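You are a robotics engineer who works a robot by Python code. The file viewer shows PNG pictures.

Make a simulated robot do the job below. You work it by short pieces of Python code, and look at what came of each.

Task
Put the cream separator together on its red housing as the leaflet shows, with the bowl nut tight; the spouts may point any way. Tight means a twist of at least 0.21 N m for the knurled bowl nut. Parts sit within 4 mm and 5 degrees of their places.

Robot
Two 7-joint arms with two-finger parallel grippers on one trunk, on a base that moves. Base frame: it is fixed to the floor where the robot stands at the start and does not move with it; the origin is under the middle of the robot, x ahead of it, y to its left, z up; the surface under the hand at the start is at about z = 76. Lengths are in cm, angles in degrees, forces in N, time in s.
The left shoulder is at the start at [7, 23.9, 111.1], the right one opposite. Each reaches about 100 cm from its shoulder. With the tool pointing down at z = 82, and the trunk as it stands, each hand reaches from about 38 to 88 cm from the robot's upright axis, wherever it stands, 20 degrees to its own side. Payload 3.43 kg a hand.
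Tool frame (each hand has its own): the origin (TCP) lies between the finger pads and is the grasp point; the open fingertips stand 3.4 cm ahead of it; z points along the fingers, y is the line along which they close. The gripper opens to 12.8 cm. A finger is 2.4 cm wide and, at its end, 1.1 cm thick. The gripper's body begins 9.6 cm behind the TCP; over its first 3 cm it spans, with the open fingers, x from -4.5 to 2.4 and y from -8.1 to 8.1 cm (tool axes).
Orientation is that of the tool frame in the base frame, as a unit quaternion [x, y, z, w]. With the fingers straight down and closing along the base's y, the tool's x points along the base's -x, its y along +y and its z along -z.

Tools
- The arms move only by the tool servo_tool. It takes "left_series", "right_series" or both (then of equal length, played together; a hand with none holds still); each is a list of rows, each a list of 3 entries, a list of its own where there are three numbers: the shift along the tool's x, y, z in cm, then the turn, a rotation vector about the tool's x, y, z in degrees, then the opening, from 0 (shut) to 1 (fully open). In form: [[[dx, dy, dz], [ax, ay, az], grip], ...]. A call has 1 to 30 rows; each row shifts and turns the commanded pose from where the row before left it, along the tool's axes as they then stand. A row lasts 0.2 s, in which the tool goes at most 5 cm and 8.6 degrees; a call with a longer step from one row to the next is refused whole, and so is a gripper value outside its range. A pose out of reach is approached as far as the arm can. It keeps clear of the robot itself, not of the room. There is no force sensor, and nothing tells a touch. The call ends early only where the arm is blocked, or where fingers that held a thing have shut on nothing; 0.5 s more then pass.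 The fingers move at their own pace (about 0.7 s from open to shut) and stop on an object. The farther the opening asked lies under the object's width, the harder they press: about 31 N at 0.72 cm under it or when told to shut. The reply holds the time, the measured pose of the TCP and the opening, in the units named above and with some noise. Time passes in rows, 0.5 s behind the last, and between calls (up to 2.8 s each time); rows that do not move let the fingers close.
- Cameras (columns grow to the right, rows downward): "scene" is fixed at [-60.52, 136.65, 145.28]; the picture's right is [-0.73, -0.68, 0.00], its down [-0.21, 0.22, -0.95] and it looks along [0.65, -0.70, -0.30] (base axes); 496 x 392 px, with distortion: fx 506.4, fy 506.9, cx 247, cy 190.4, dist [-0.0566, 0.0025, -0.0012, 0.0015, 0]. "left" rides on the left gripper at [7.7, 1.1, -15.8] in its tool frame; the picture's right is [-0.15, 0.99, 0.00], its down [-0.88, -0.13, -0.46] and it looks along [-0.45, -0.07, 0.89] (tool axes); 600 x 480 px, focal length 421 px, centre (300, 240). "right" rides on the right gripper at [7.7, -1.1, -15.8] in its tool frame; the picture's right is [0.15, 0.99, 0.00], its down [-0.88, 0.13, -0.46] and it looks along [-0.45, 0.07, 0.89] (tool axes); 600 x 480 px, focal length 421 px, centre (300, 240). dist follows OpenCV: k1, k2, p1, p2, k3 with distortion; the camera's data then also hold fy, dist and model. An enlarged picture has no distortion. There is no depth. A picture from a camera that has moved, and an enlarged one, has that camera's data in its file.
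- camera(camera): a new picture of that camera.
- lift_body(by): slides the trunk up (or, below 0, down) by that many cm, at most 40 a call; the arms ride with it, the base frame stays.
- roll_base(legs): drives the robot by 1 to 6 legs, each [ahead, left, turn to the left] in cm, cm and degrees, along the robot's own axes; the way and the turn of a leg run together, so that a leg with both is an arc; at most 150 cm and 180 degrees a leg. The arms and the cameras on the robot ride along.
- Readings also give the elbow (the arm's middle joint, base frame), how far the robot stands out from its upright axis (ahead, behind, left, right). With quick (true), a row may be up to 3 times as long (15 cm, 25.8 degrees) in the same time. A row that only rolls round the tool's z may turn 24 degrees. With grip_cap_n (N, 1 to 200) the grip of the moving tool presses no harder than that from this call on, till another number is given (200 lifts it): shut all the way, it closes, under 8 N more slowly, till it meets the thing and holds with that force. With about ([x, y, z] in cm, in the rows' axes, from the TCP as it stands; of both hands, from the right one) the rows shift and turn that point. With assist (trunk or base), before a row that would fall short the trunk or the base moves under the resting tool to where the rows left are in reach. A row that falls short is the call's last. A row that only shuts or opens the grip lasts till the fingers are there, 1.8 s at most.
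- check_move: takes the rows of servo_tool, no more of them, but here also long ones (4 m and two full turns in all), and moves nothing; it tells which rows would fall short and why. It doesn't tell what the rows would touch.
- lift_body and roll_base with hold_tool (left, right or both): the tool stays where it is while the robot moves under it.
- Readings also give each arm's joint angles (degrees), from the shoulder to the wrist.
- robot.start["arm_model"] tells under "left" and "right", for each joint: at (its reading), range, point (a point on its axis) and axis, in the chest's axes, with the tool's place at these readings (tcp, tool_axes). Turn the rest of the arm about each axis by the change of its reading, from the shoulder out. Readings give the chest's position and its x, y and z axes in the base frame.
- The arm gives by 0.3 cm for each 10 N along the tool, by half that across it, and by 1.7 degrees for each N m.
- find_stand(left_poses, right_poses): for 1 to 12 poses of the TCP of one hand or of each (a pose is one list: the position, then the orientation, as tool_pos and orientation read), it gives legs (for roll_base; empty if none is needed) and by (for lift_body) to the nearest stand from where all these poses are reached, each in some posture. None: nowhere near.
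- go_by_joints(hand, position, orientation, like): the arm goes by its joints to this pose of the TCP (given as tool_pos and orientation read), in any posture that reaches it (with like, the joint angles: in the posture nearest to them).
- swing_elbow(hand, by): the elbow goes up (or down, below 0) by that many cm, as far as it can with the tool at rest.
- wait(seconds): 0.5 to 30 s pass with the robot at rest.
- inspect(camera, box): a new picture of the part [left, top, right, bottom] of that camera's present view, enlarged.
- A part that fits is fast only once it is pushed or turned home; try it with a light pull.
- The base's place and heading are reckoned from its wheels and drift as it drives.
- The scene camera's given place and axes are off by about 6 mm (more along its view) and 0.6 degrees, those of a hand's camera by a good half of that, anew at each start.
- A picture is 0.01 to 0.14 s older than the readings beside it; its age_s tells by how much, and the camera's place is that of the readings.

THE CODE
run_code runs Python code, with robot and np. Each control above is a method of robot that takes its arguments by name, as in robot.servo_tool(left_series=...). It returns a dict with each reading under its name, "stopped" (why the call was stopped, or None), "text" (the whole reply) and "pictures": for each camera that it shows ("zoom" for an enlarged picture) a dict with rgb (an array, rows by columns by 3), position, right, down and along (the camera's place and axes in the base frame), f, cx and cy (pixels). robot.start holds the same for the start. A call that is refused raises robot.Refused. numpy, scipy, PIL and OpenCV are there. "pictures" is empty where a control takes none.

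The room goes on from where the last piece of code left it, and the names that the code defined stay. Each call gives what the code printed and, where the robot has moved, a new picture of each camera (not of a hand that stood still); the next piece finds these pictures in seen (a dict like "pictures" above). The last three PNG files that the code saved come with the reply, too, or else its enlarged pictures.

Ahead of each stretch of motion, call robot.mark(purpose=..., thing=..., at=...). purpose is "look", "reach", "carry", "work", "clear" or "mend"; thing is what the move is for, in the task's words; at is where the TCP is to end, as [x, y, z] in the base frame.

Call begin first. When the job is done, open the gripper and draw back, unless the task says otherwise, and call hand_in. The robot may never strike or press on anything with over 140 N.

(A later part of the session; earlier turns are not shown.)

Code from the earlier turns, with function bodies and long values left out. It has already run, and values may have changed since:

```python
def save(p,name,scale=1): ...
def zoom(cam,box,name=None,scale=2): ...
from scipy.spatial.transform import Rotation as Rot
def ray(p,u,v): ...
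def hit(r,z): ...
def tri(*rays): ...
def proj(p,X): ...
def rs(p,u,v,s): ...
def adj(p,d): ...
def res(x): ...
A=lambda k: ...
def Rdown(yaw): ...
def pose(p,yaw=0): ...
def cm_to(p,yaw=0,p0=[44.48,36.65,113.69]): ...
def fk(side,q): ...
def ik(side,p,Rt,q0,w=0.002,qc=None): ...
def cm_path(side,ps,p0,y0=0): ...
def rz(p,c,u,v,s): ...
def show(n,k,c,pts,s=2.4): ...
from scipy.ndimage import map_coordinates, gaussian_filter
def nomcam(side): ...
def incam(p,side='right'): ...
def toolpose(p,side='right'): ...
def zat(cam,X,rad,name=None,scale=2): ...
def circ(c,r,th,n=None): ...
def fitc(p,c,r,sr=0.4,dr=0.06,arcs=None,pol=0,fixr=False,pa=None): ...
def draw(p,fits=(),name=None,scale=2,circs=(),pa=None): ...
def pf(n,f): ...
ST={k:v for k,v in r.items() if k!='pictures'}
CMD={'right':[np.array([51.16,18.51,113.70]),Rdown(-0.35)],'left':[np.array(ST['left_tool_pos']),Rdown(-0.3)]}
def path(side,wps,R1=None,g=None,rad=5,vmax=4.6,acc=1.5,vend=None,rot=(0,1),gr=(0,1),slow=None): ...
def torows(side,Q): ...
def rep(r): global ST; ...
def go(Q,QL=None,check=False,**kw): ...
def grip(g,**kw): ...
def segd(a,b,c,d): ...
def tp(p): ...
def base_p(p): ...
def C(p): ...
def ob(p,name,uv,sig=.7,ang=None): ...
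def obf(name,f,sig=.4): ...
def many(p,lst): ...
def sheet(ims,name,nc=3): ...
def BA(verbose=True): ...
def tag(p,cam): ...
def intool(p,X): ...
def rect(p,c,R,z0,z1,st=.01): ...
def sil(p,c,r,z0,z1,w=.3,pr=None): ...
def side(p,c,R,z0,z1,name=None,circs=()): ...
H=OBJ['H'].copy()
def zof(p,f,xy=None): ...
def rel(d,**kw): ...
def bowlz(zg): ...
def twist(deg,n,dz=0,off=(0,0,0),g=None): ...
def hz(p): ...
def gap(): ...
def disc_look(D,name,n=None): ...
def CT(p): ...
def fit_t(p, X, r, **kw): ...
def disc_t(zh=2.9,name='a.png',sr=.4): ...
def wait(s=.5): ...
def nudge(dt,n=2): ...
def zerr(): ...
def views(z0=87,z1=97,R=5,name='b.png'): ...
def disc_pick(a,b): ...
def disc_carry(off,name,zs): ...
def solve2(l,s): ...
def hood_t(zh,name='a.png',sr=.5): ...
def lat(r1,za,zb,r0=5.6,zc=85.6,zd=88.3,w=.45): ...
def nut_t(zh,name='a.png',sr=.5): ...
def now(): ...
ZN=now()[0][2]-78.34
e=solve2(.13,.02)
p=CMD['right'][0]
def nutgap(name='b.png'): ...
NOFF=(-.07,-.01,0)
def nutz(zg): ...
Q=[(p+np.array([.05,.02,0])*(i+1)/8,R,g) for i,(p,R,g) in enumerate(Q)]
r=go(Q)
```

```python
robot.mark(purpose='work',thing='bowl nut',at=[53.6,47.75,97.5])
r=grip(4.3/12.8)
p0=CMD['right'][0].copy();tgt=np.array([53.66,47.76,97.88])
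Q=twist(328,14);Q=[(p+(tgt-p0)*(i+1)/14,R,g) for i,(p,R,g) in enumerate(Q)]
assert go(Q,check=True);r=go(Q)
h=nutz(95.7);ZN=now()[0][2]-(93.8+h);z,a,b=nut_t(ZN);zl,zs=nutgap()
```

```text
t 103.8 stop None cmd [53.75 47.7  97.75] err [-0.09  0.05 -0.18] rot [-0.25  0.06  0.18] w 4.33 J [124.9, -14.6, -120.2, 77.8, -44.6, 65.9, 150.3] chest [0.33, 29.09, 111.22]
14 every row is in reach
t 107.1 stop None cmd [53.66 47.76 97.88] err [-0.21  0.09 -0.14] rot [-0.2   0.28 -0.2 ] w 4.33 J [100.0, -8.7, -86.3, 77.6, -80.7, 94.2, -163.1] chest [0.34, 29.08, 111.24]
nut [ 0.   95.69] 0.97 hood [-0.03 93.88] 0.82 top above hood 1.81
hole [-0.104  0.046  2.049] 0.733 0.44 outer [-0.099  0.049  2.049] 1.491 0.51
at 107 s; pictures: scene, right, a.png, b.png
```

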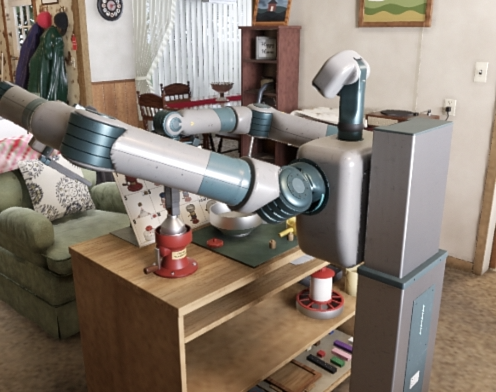

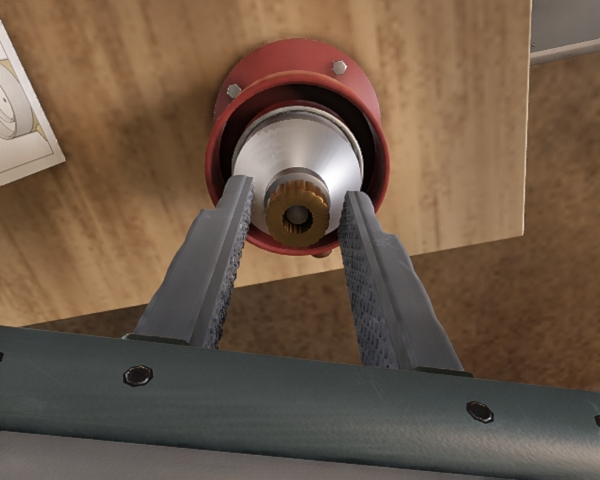

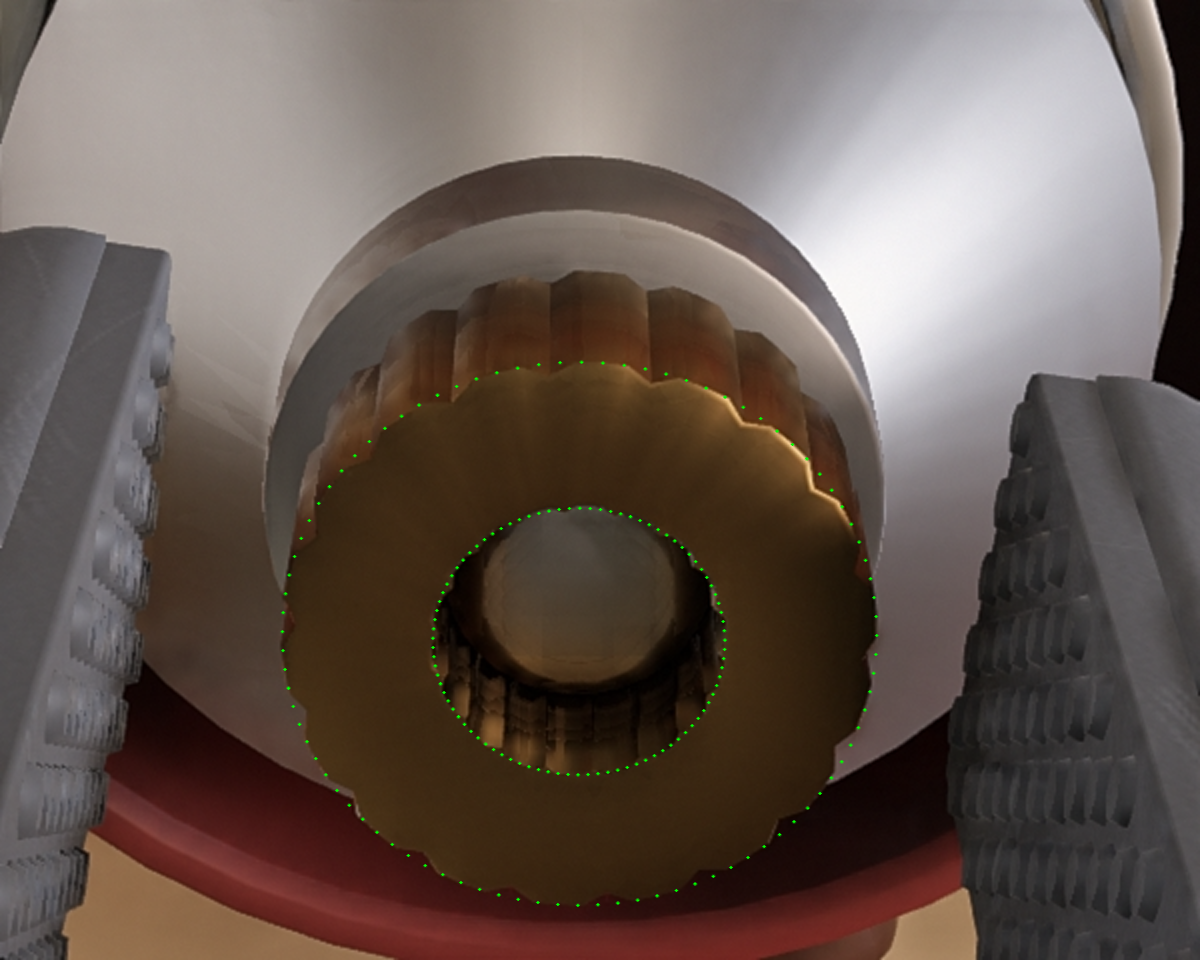

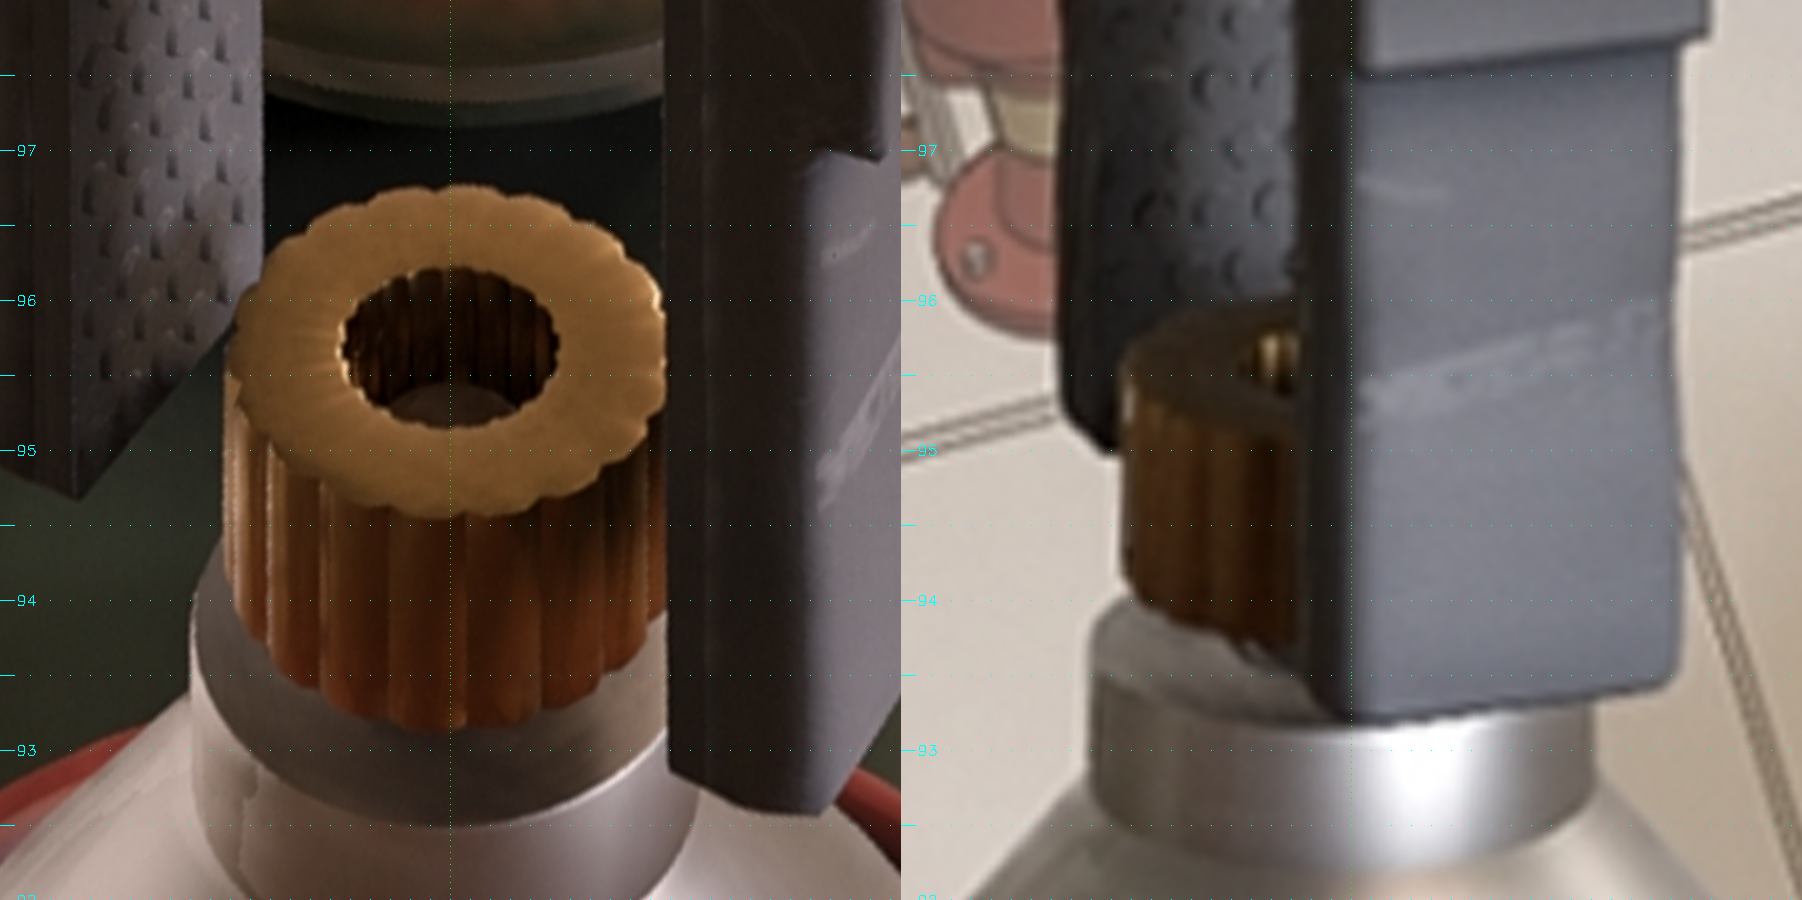

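```python
def phase(z,b):
    # knurl phase of the nut's top edge in the tool frame (18 teeth)
    th=np.radians(np.r_[np.arange(-50,50,.25),np.arange(130,230,.25)]);uv=proj(b['pa'],circ(b['c'],b['r']-.03,th))-.5
    im=z['rgb'].astype(float);v=np.stack([map_coordinates(im[...,k],[uv[:,1],uv[:,0]],order=1) for k in range(3)],1)
    uv=proj(b['pa'],circ(b['c'],b['r']-.13,th))-.5;v0=np.stack([map_coordinates(im[...,k],[uv[:,1],uv[:,0]],order=1) for k in range(3)],1)
    d=np.linalg.norm(np.sqrt(v)-np.sqrt(v0),axis=1);o=[]
    for s in (slice(0,400),slice(400,800)):o.append(round(float(np.degrees(np.angle(((d[s]-d[s].mean())*np.exp(18j*th[s])).sum()))/18),1))
    print('knurl phase',o);return o
r=grip(0,grip_cap_n=20);z,a,b=nut_t(ZN,None);phase(z,b)
NOFF=(-.09,-.01,0)
Q=twist(-340,15,dz=-.27,off=NOFF);assert go(Q,check=True);r=go(Q)
z,a,b=nut_t(ZN);phase(z,b);zl,zs=nutgap();nutz(95.45)
```

```text
t 108.2 stop None cmd [53.66 47.76 97.88] err [-0.24  0.1  -0.14] rot [-0.1   0.35 -0.04] w 2.91 J [100.0, -8.7, -86.3, 77.6, -80.7, 94.1, -163.3] chest [0.32, 29.07, 111.24]
hole [-0.125 -0.016  2.049] 0.735 0.51 outer [-0.119 -0.015  2.049] 1.489 0.51
knurl phase [1.1, 6.2]
15 every row is in reach
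t 111.9 stop None cmd [53.69 47.75 97.61] err [-0.16  0.06 -0.07] rot [ 0.16 -0.   -0.16] w 2.9 J [125.6, -15.0, -121.5, 78.1, -42.8, 64.5, 161.6] chest [0.24, 28.93, 111.11]
hole [-0.124 -0.016  2.049] 0.735 0.52 outer [-0.122 -0.015  2.049] 1.487 0.47
knurl phase [5.7, 5.2]
nut [ 0.   95.51] 0.93 hood [-0.02 93.89] 0.69 top above hood 1.62
at 112 s; pictures: scene, right, a.png, b.png
```

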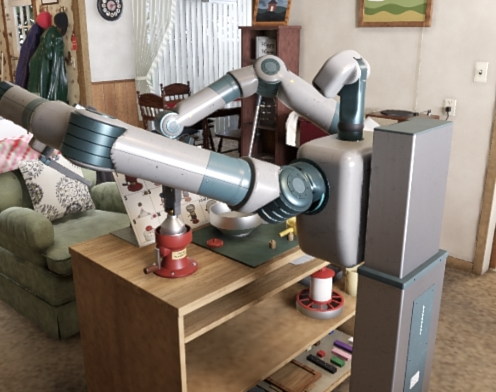

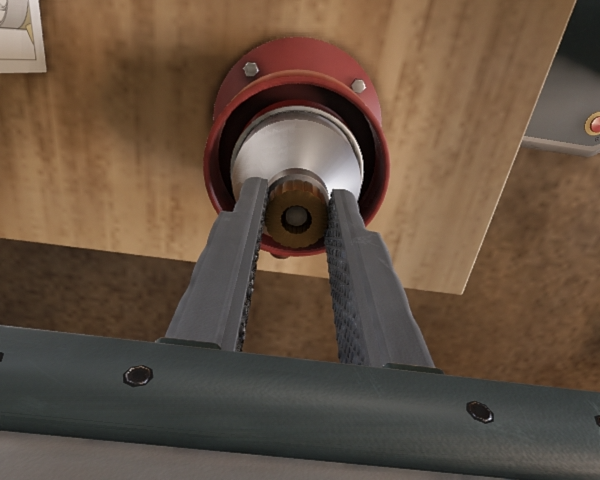

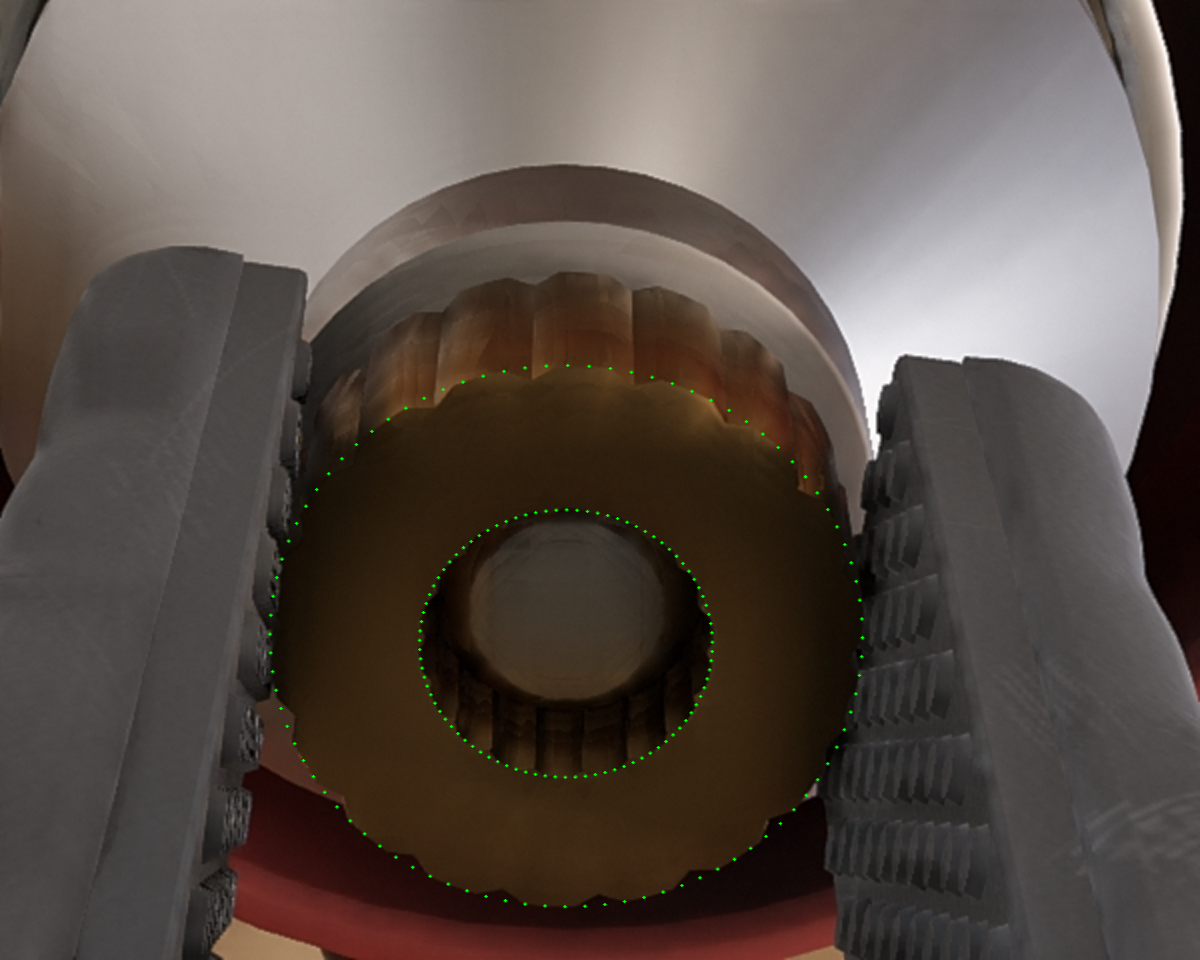

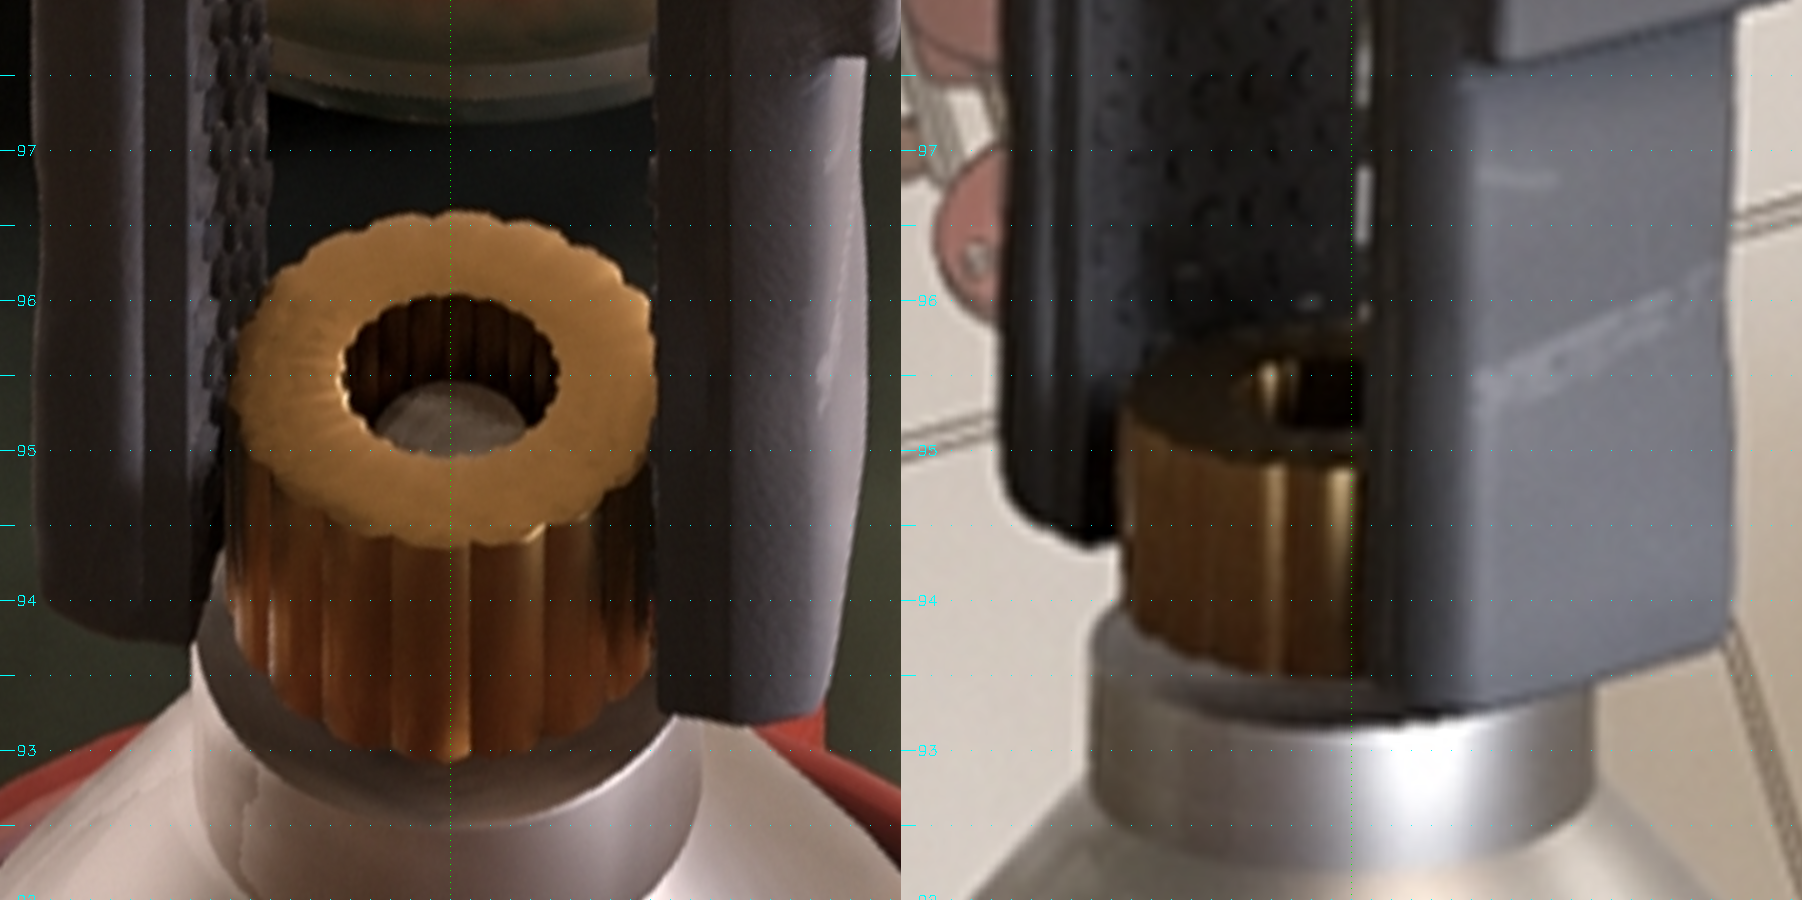

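```python
def windback(deg,zc):
    grip(4.3/12.8);n=int(np.ceil(deg/23.5))
    p0=CMD['right'][0].copy();tgt=np.array([53.63,47.78,zc])
    Q=twist(deg,n);Q=[(p+(tgt-p0)*(i+1)/n,R,g) for i,(p,R,g) in enumerate(Q)]
    assert go(Q,check=True);go(Q)
windback(340,97.8);ZN=now()[0][2]-(93.8+1.62)
r=grip(0,grip_cap_n=20);z,a,b=nut_t(ZN,'c.png');phase(z,b)
Q=twist(-330,14,dz=-.2,off=(-.08,-.01,0));assert go(Q,check=True);r=go(Q)
z,a,b=nut_t(ZN);phase(z,b);zl,zs=nutgap();nutz(95.3)
```

```text
t 112.7 stop None cmd [53.69 47.75 97.61] err [-0.36  0.05 -0.18] rot [ 0.    0.32 -0.08] w 4.32 J [125.5, -15.0, -121.5, 77.9, -42.8, 64.8, 161.5] chest [0.26, 28.95, 111.11]
15 every row is in reach
t 116.2 stop None cmd [53.63 47.78 97.8 ] err [-0.17  0.05 -0.25] rot [-0.2   0.28 -0.04] w 4.32 J [99.7, -8.7, -86.3, 77.8, -81.1, 94.1, -163.1] chest [0.29, 28.94, 111.07]
t 117.4 stop None cmd [53.63 47.78 97.8 ] err [-0.21  0.04 -0.26] rot [-0.2   0.28  0.05] w 2.89 J [99.7, -8.8, -86.3, 77.8, -81.1, 94.2, -163.3] chest [0.27, 28.93, 111.07]
hole [-0.146 -0.014  2.07 ] 0.738 0.44 outer [-0.142 -0.011  2.07 ] 1.495 0.49
knurl phase [0.3, 5.3]
14 every row is in reach
t 120.8 stop None cmd [53.67 47.77 97.6 ] err [-0.2   0.05 -0.2 ] rot [-0.16 -0.01 -0.02] w 2.89 J [123.4, -13.9, -118.5, 78.0, -47.0, 66.9, 153.7] chest [0.26, 29.09, 111.11]
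hole [-0.135 -0.014  2.07 ] 0.738 0.53 outer [-0.139 -0.014  2.07 ] 1.491 0.45
knurl phase [6.0, 6.0]
nut [ 0.01 95.31] 0.73 hood [-0.02 93.87] 0.66 top above hood 1.44
at 121 s; pictures: scene, right, c.png, a.png, b.png
```

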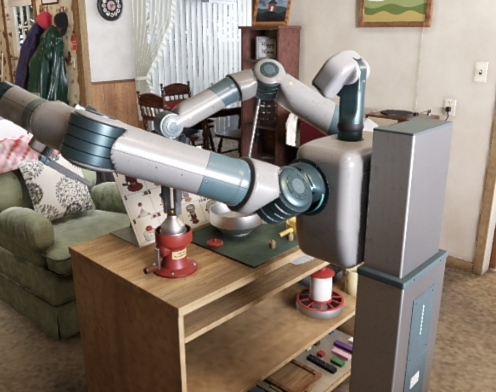

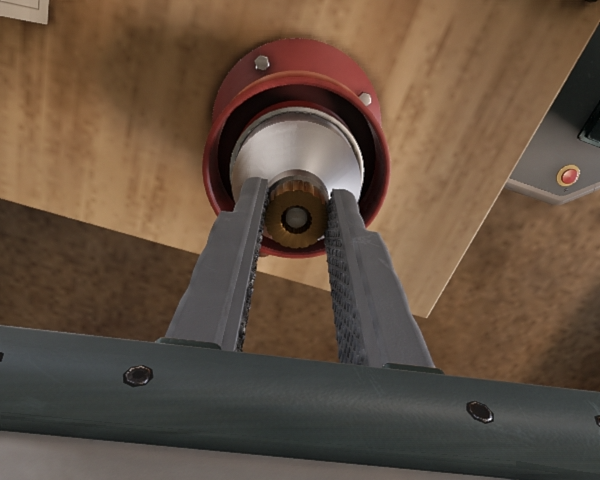

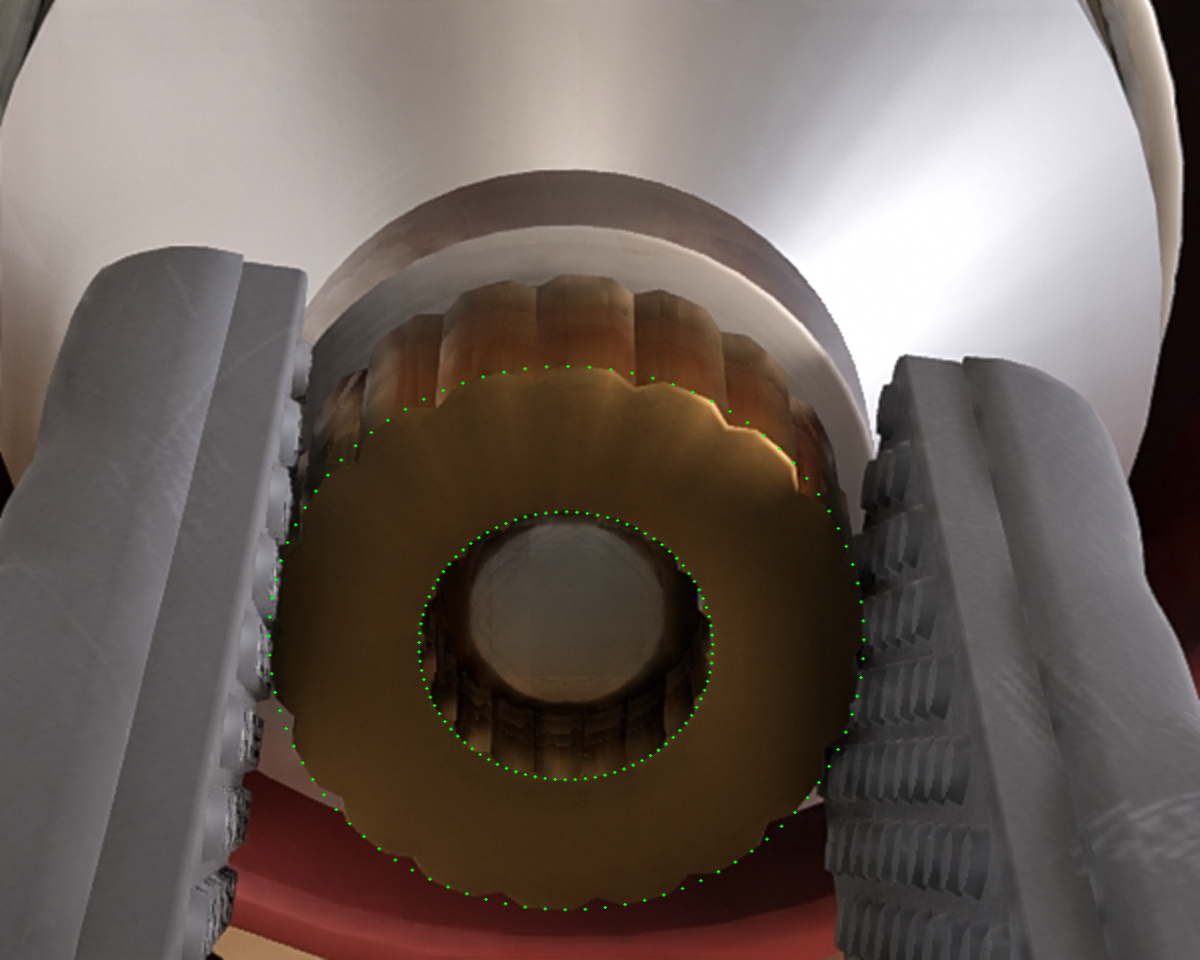

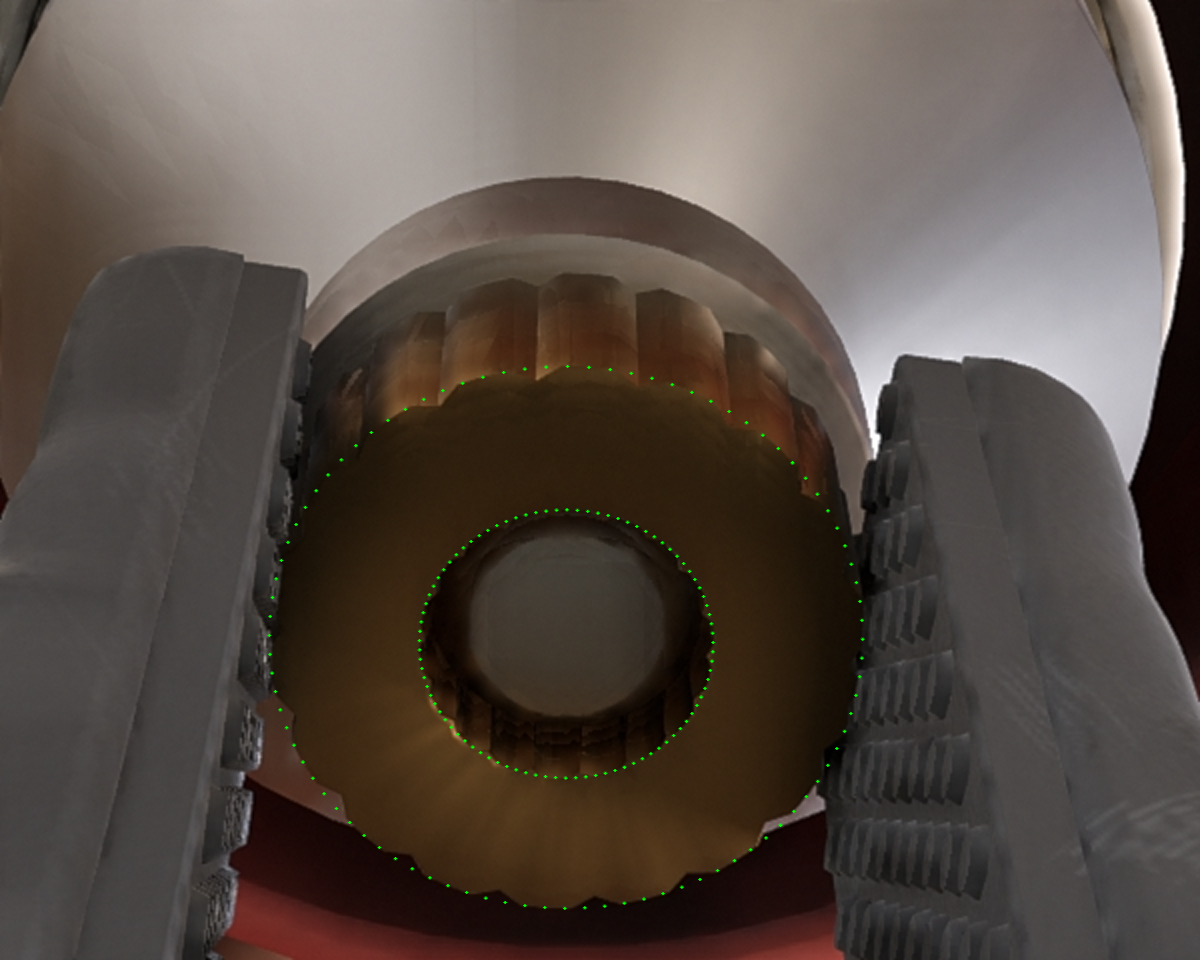

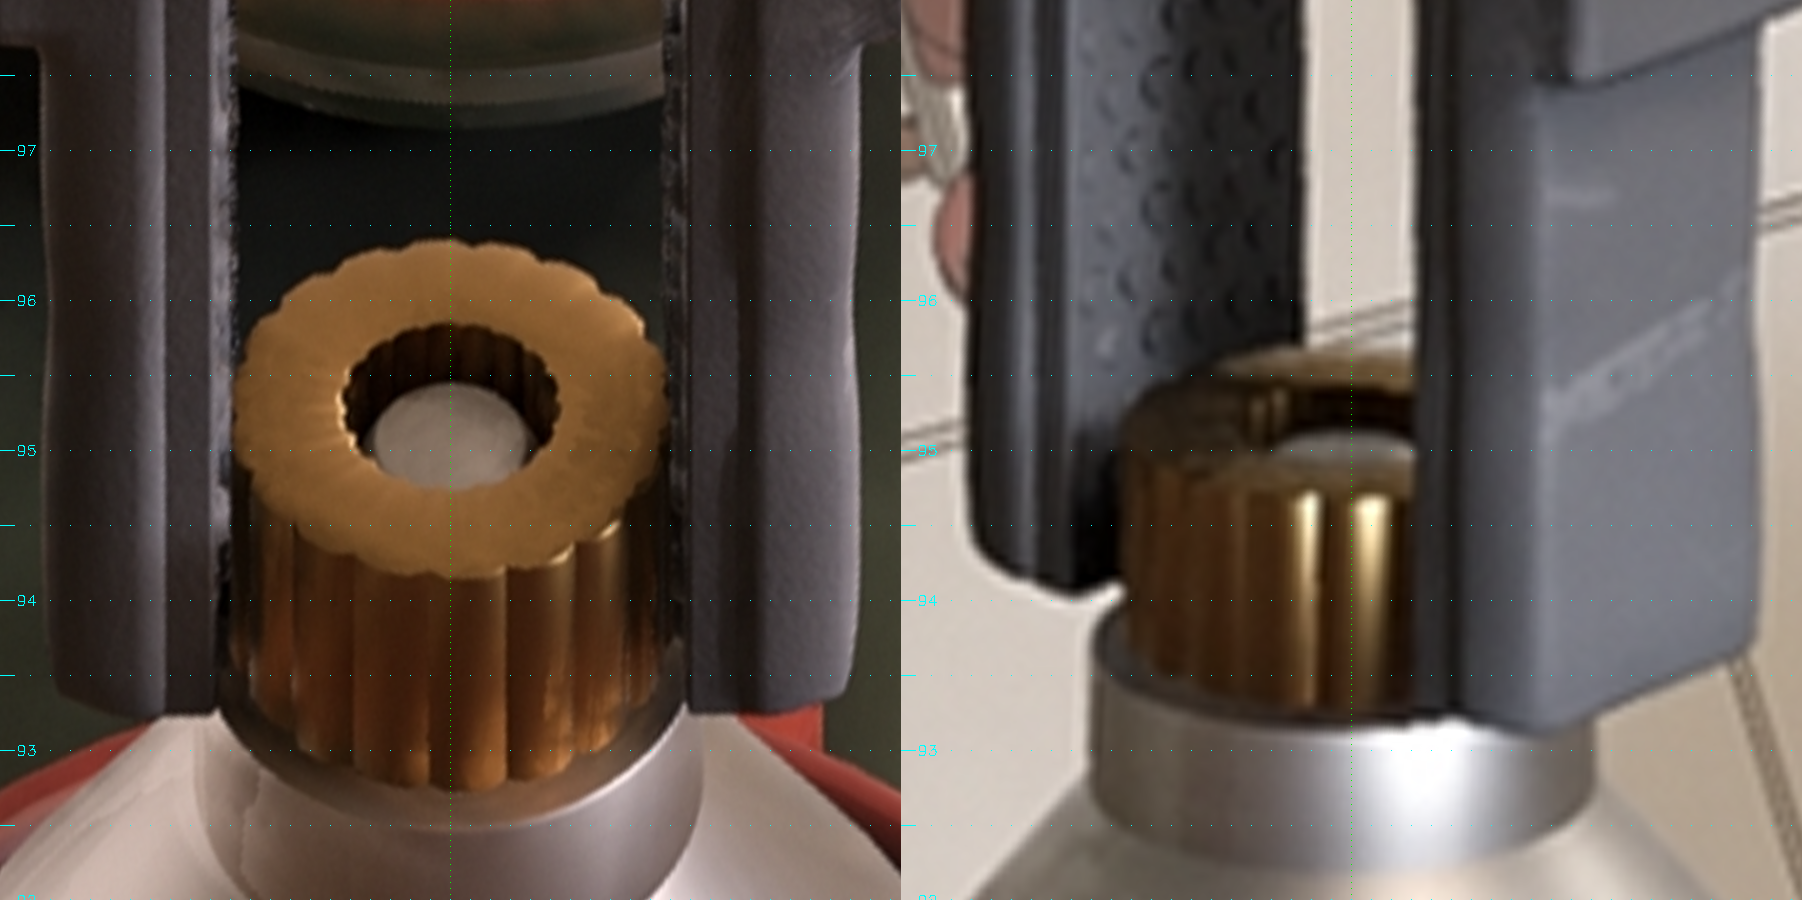

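```python
windback(330,97.72);ZN=now()[0][2]-(93.8+1.44)
r=grip(0,grip_cap_n=20);z,a,b=nut_t(ZN,'c.png');ph0=phase(z,b)[1]
ims=[draw(z,scale=1)]
def yawerr():
    e1=np.degrees((Rot.from_quat(ST['right_orientation'])*CMD['right'][1].inv()).as_rotvec())[2]
    e2=np.degrees((toolpose(robot.camera(camera='right')['pictures']['right'])[1]*CMD['right'][1].inv()).as_rotvec())[2];print('yaw lag',round(e1,2),round(e2,2));return (e1+e2)/2
yawerr();tot=0
for d in [90,50,50,50,50,50]:
    r=go(twist(-d,int(np.ceil(d/18)),dz=-d/360*.2,off=(-.08,-.01,0)));tot+=d
    z,a,b=nut_t(ZN);ph=phase(z,b)[1];ye=yawerr();ims.append(draw(z,scale=1))
    if abs((ph-ph0+10)%20-10)>2.5 or ye>.4:break
print(tot);zl,zs=nutgap();nutz(95.25);sheet(ims,'c.png')
```

```text
t 121.5 stop None cmd [53.67 47.77 97.6 ] err [-0.21  0.17 -0.18] rot [-0.34  0.13 -0.02] w 4.32 J [123.3, -14.1, -118.4, 77.4, -46.8, 67.4, 153.6] chest [0.24, 29.08, 111.12]
15 every row is in reach
t 125.1 stop None cmd [53.63 47.78 97.72] err [-0.16  0.03 -0.09] rot [-0.17  0.44 -0.04] w 4.32 J [100.2, -8.8, -86.6, 77.5, -80.4, 93.9, -163.3] chest [0.37, 28.93, 111.01]
t 126.3 stop None cmd [53.63 47.78 97.72] err [-0.19  0.04 -0.1 ] rot [-0.04  0.25 -0.04] w 2.9 J [100.2, -8.8, -86.6, 77.5, -80.5, 93.9, -163.3] chest [0.35, 28.92, 111.01]
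hole [-0.113 -0.015  2.296] 0.739 0.46 outer [-0.11  -0.013  2.296] 1.493 0.47
knurl phase [8.2, -4.4]
yaw lag -0.04 -0.12
t 127.8 stop None cmd [53.6  47.89 97.67] err [-0.12  0.15 -0.2 ] rot [-0.19  0.27  0.08] w 2.9 J [103.3, -8.9, -90.9, 77.4, -76.5, 90.0, -74.2] chest [0.34, 28.95, 111.01]
hole [-0.111 -0.014  2.296] 0.734 0.53 outer [-0.111 -0.013  2.296] 1.494 0.48
knurl phase [-4.1, -4.2]
yaw lag 0.08 0.15
t 129.1 stop None cmd [53.65 47.93 97.64] err [-0.1   0.11 -0.1 ] rot [-0.03  0.16  0.11] w 2.91 J [106.2, -9.0, -94.9, 77.4, -72.7, 86.3, -25.2] chest [0.37, 28.85, 111.15]
hole [ 0.076 -0.014  2.296] 0.735 0.58 outer [ 0.075 -0.016  2.296] 1.495 0.42
knurl phase [-2.6, -5.4]
yaw lag 0.11 0.07
t 130.4 stop None cmd [53.72 47.92 97.61] err [-0.16  0.14 -0.1 ] rot [-0.16  0.04  0.16] w 2.9 J [109.1, -9.3, -98.9, 77.4, -68.8, 82.8, 23.5] chest [0.35, 28.89, 111.15]
hole [ 0.004 -0.01   2.296] 0.734 0.62 outer [ 0.001 -0.01   2.296] 1.495 0.49
knurl phase [6.8, 6.3]
yaw lag 0.16 0.24
190
nut [-0.07 95.27] 0.45 hood [-0.06 93.89] 0.53 top above hood 1.38
at 130 s; pictures: scene, right, a.png, b.png, c.png
```

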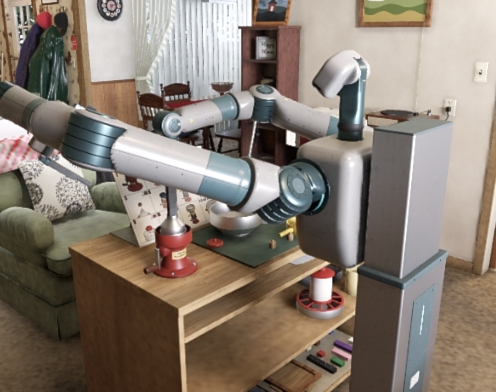

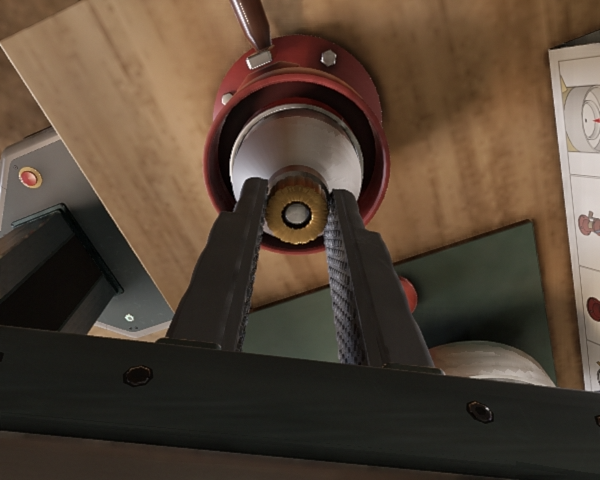

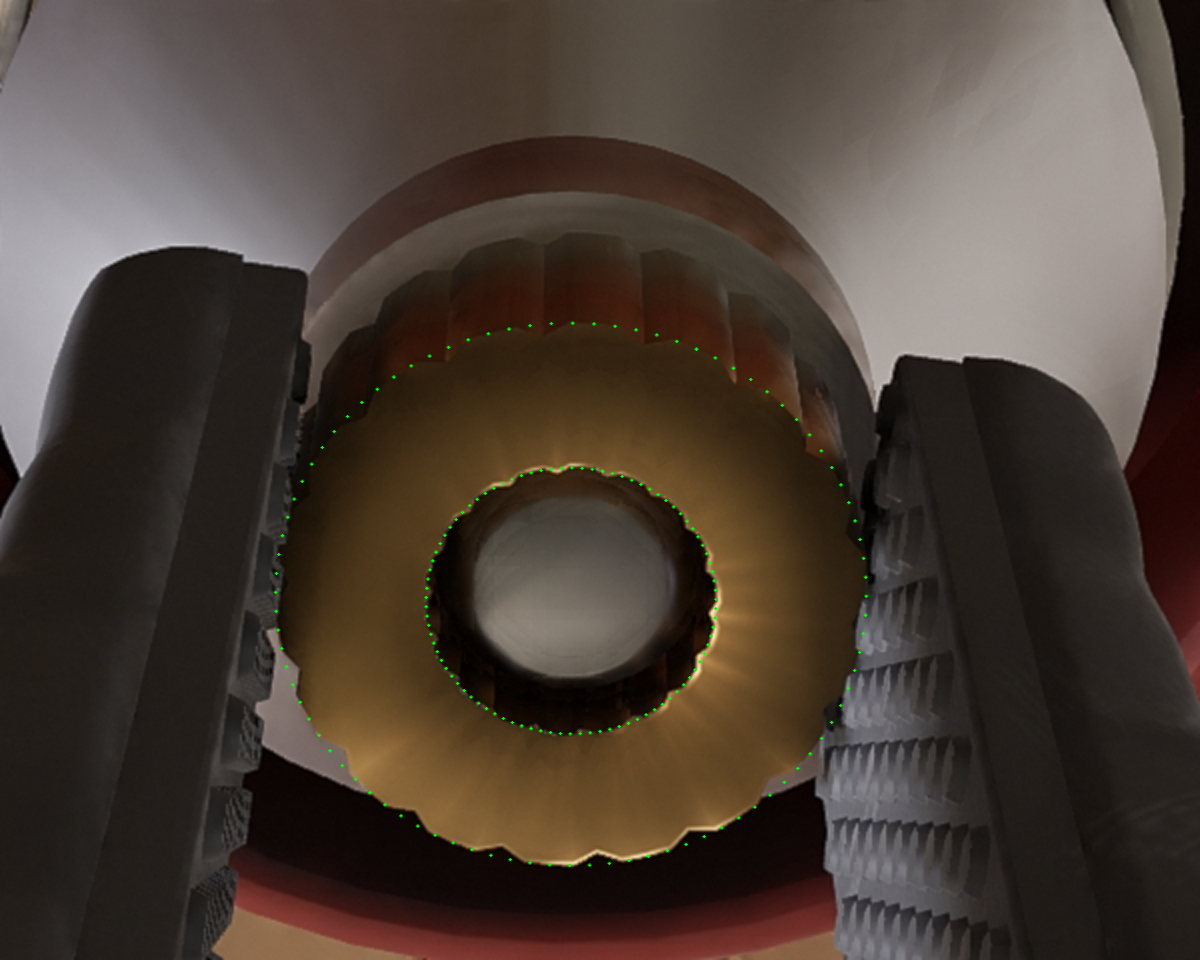

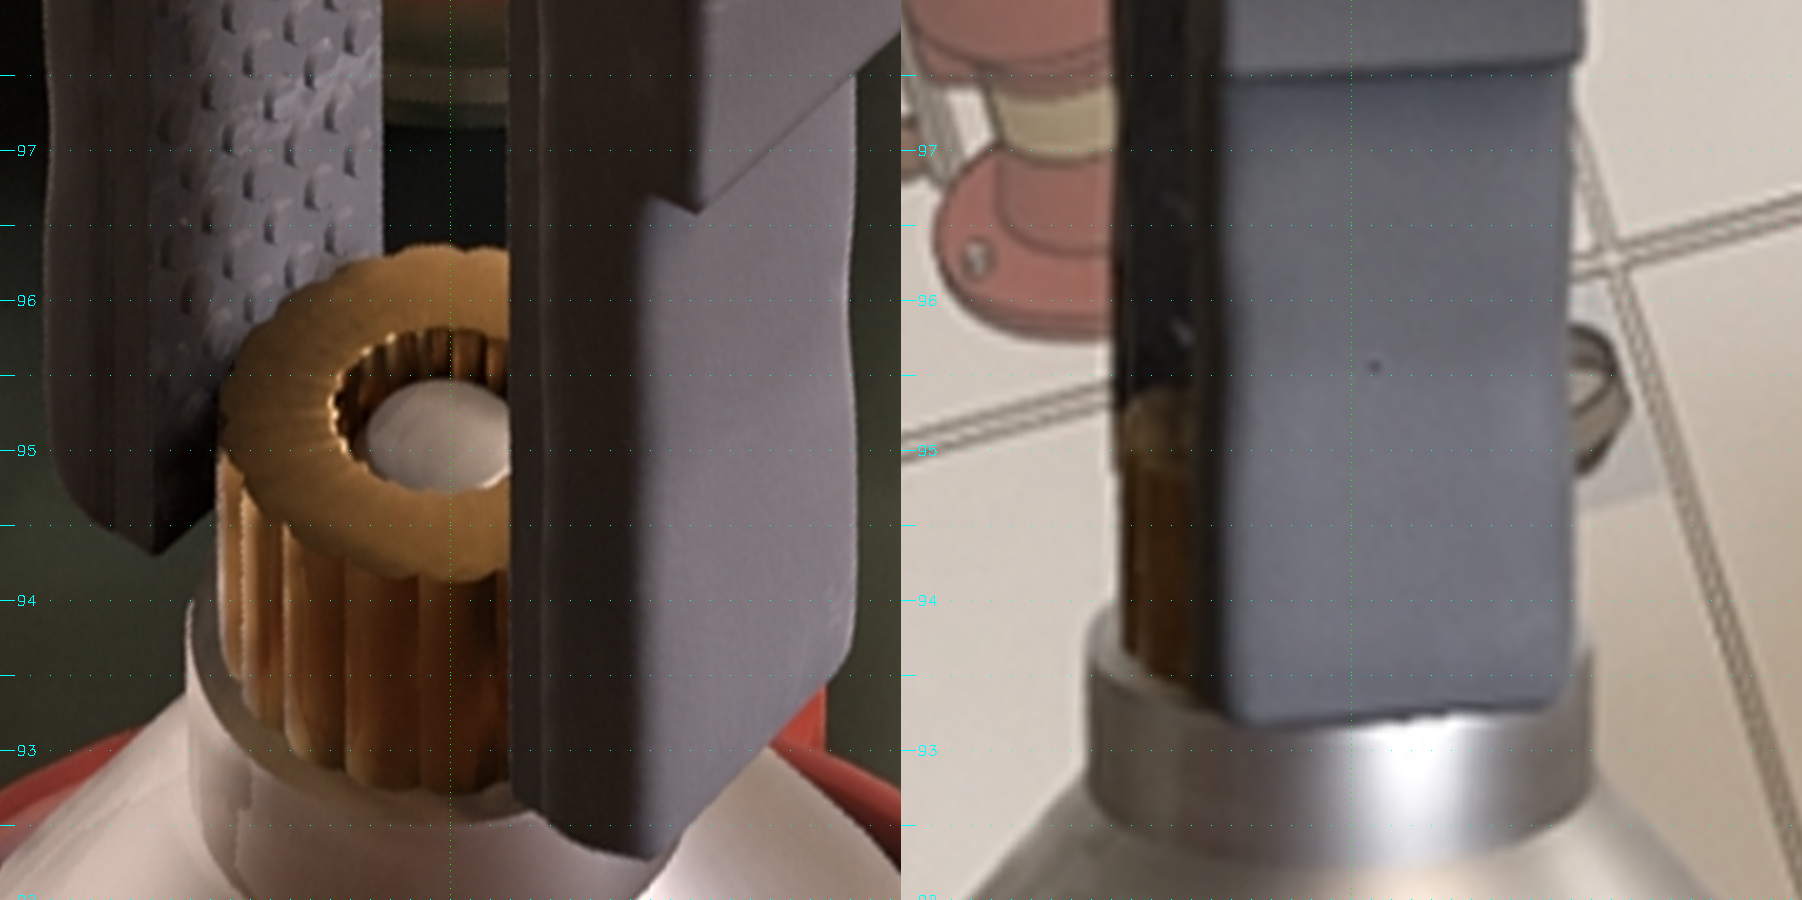

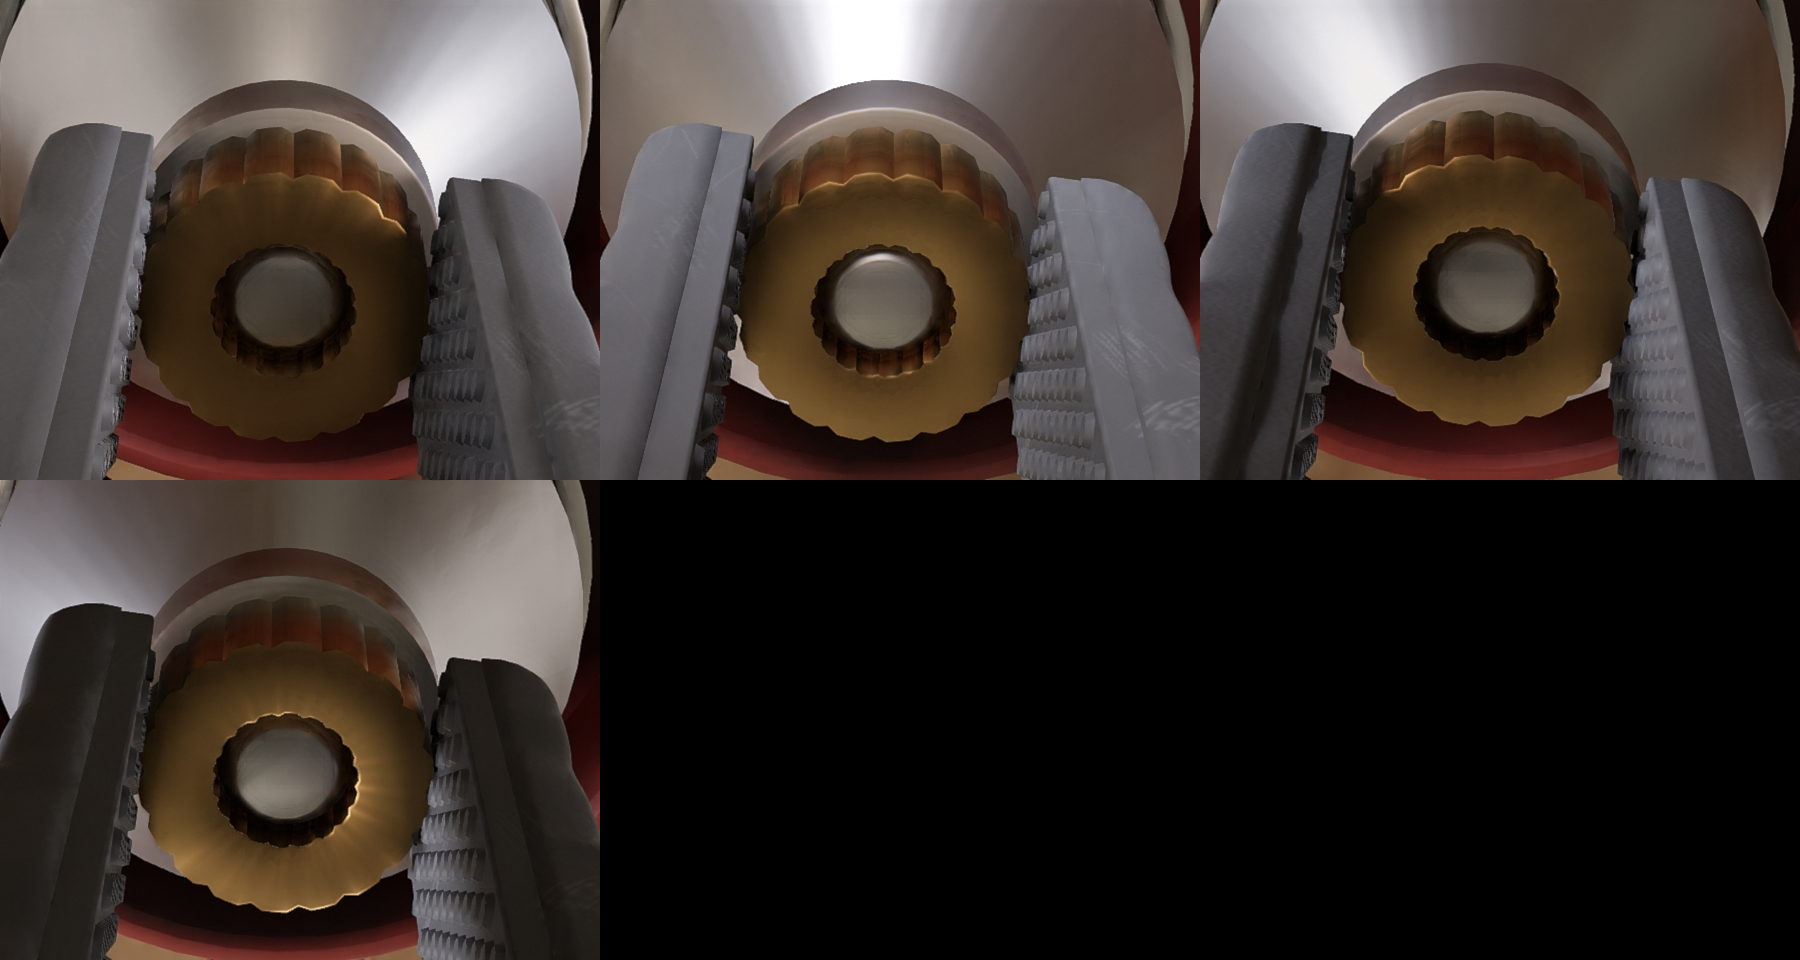

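```python
r=go([(CMD['right'][0],CMD['right'][1],0)]+twist(-14,5),grip_cap_n=200)
z,a,b=nut_t(ZN);ph=phase(z,b);ye=yawerr();zl,zs=nutgap();nutz(95.25)
```

```text
t 132.2 stop None cmd [53.72 47.92 97.61] err [-0.14  0.13 -0.1 ] rot [ 0.06  0.15 -0.1 ] w 2.89 J [110.7, -9.5, -101.0, 77.5, -66.6, 80.8, 36.8] chest [0.36, 28.89, 111.14]
hole [-0.023 -0.012  2.296] 0.734 0.59 outer [-0.029 -0.01   2.296] 1.497 0.47
knurl phase [-8.7, -7.5]
yaw lag -0.1 0.01
nut [-0.05 95.28] 0.39 hood [-0.06 93.9 ] 0.36 top above hood 1.38
at 132 s; pictures: scene, right, a.png, b.png
```

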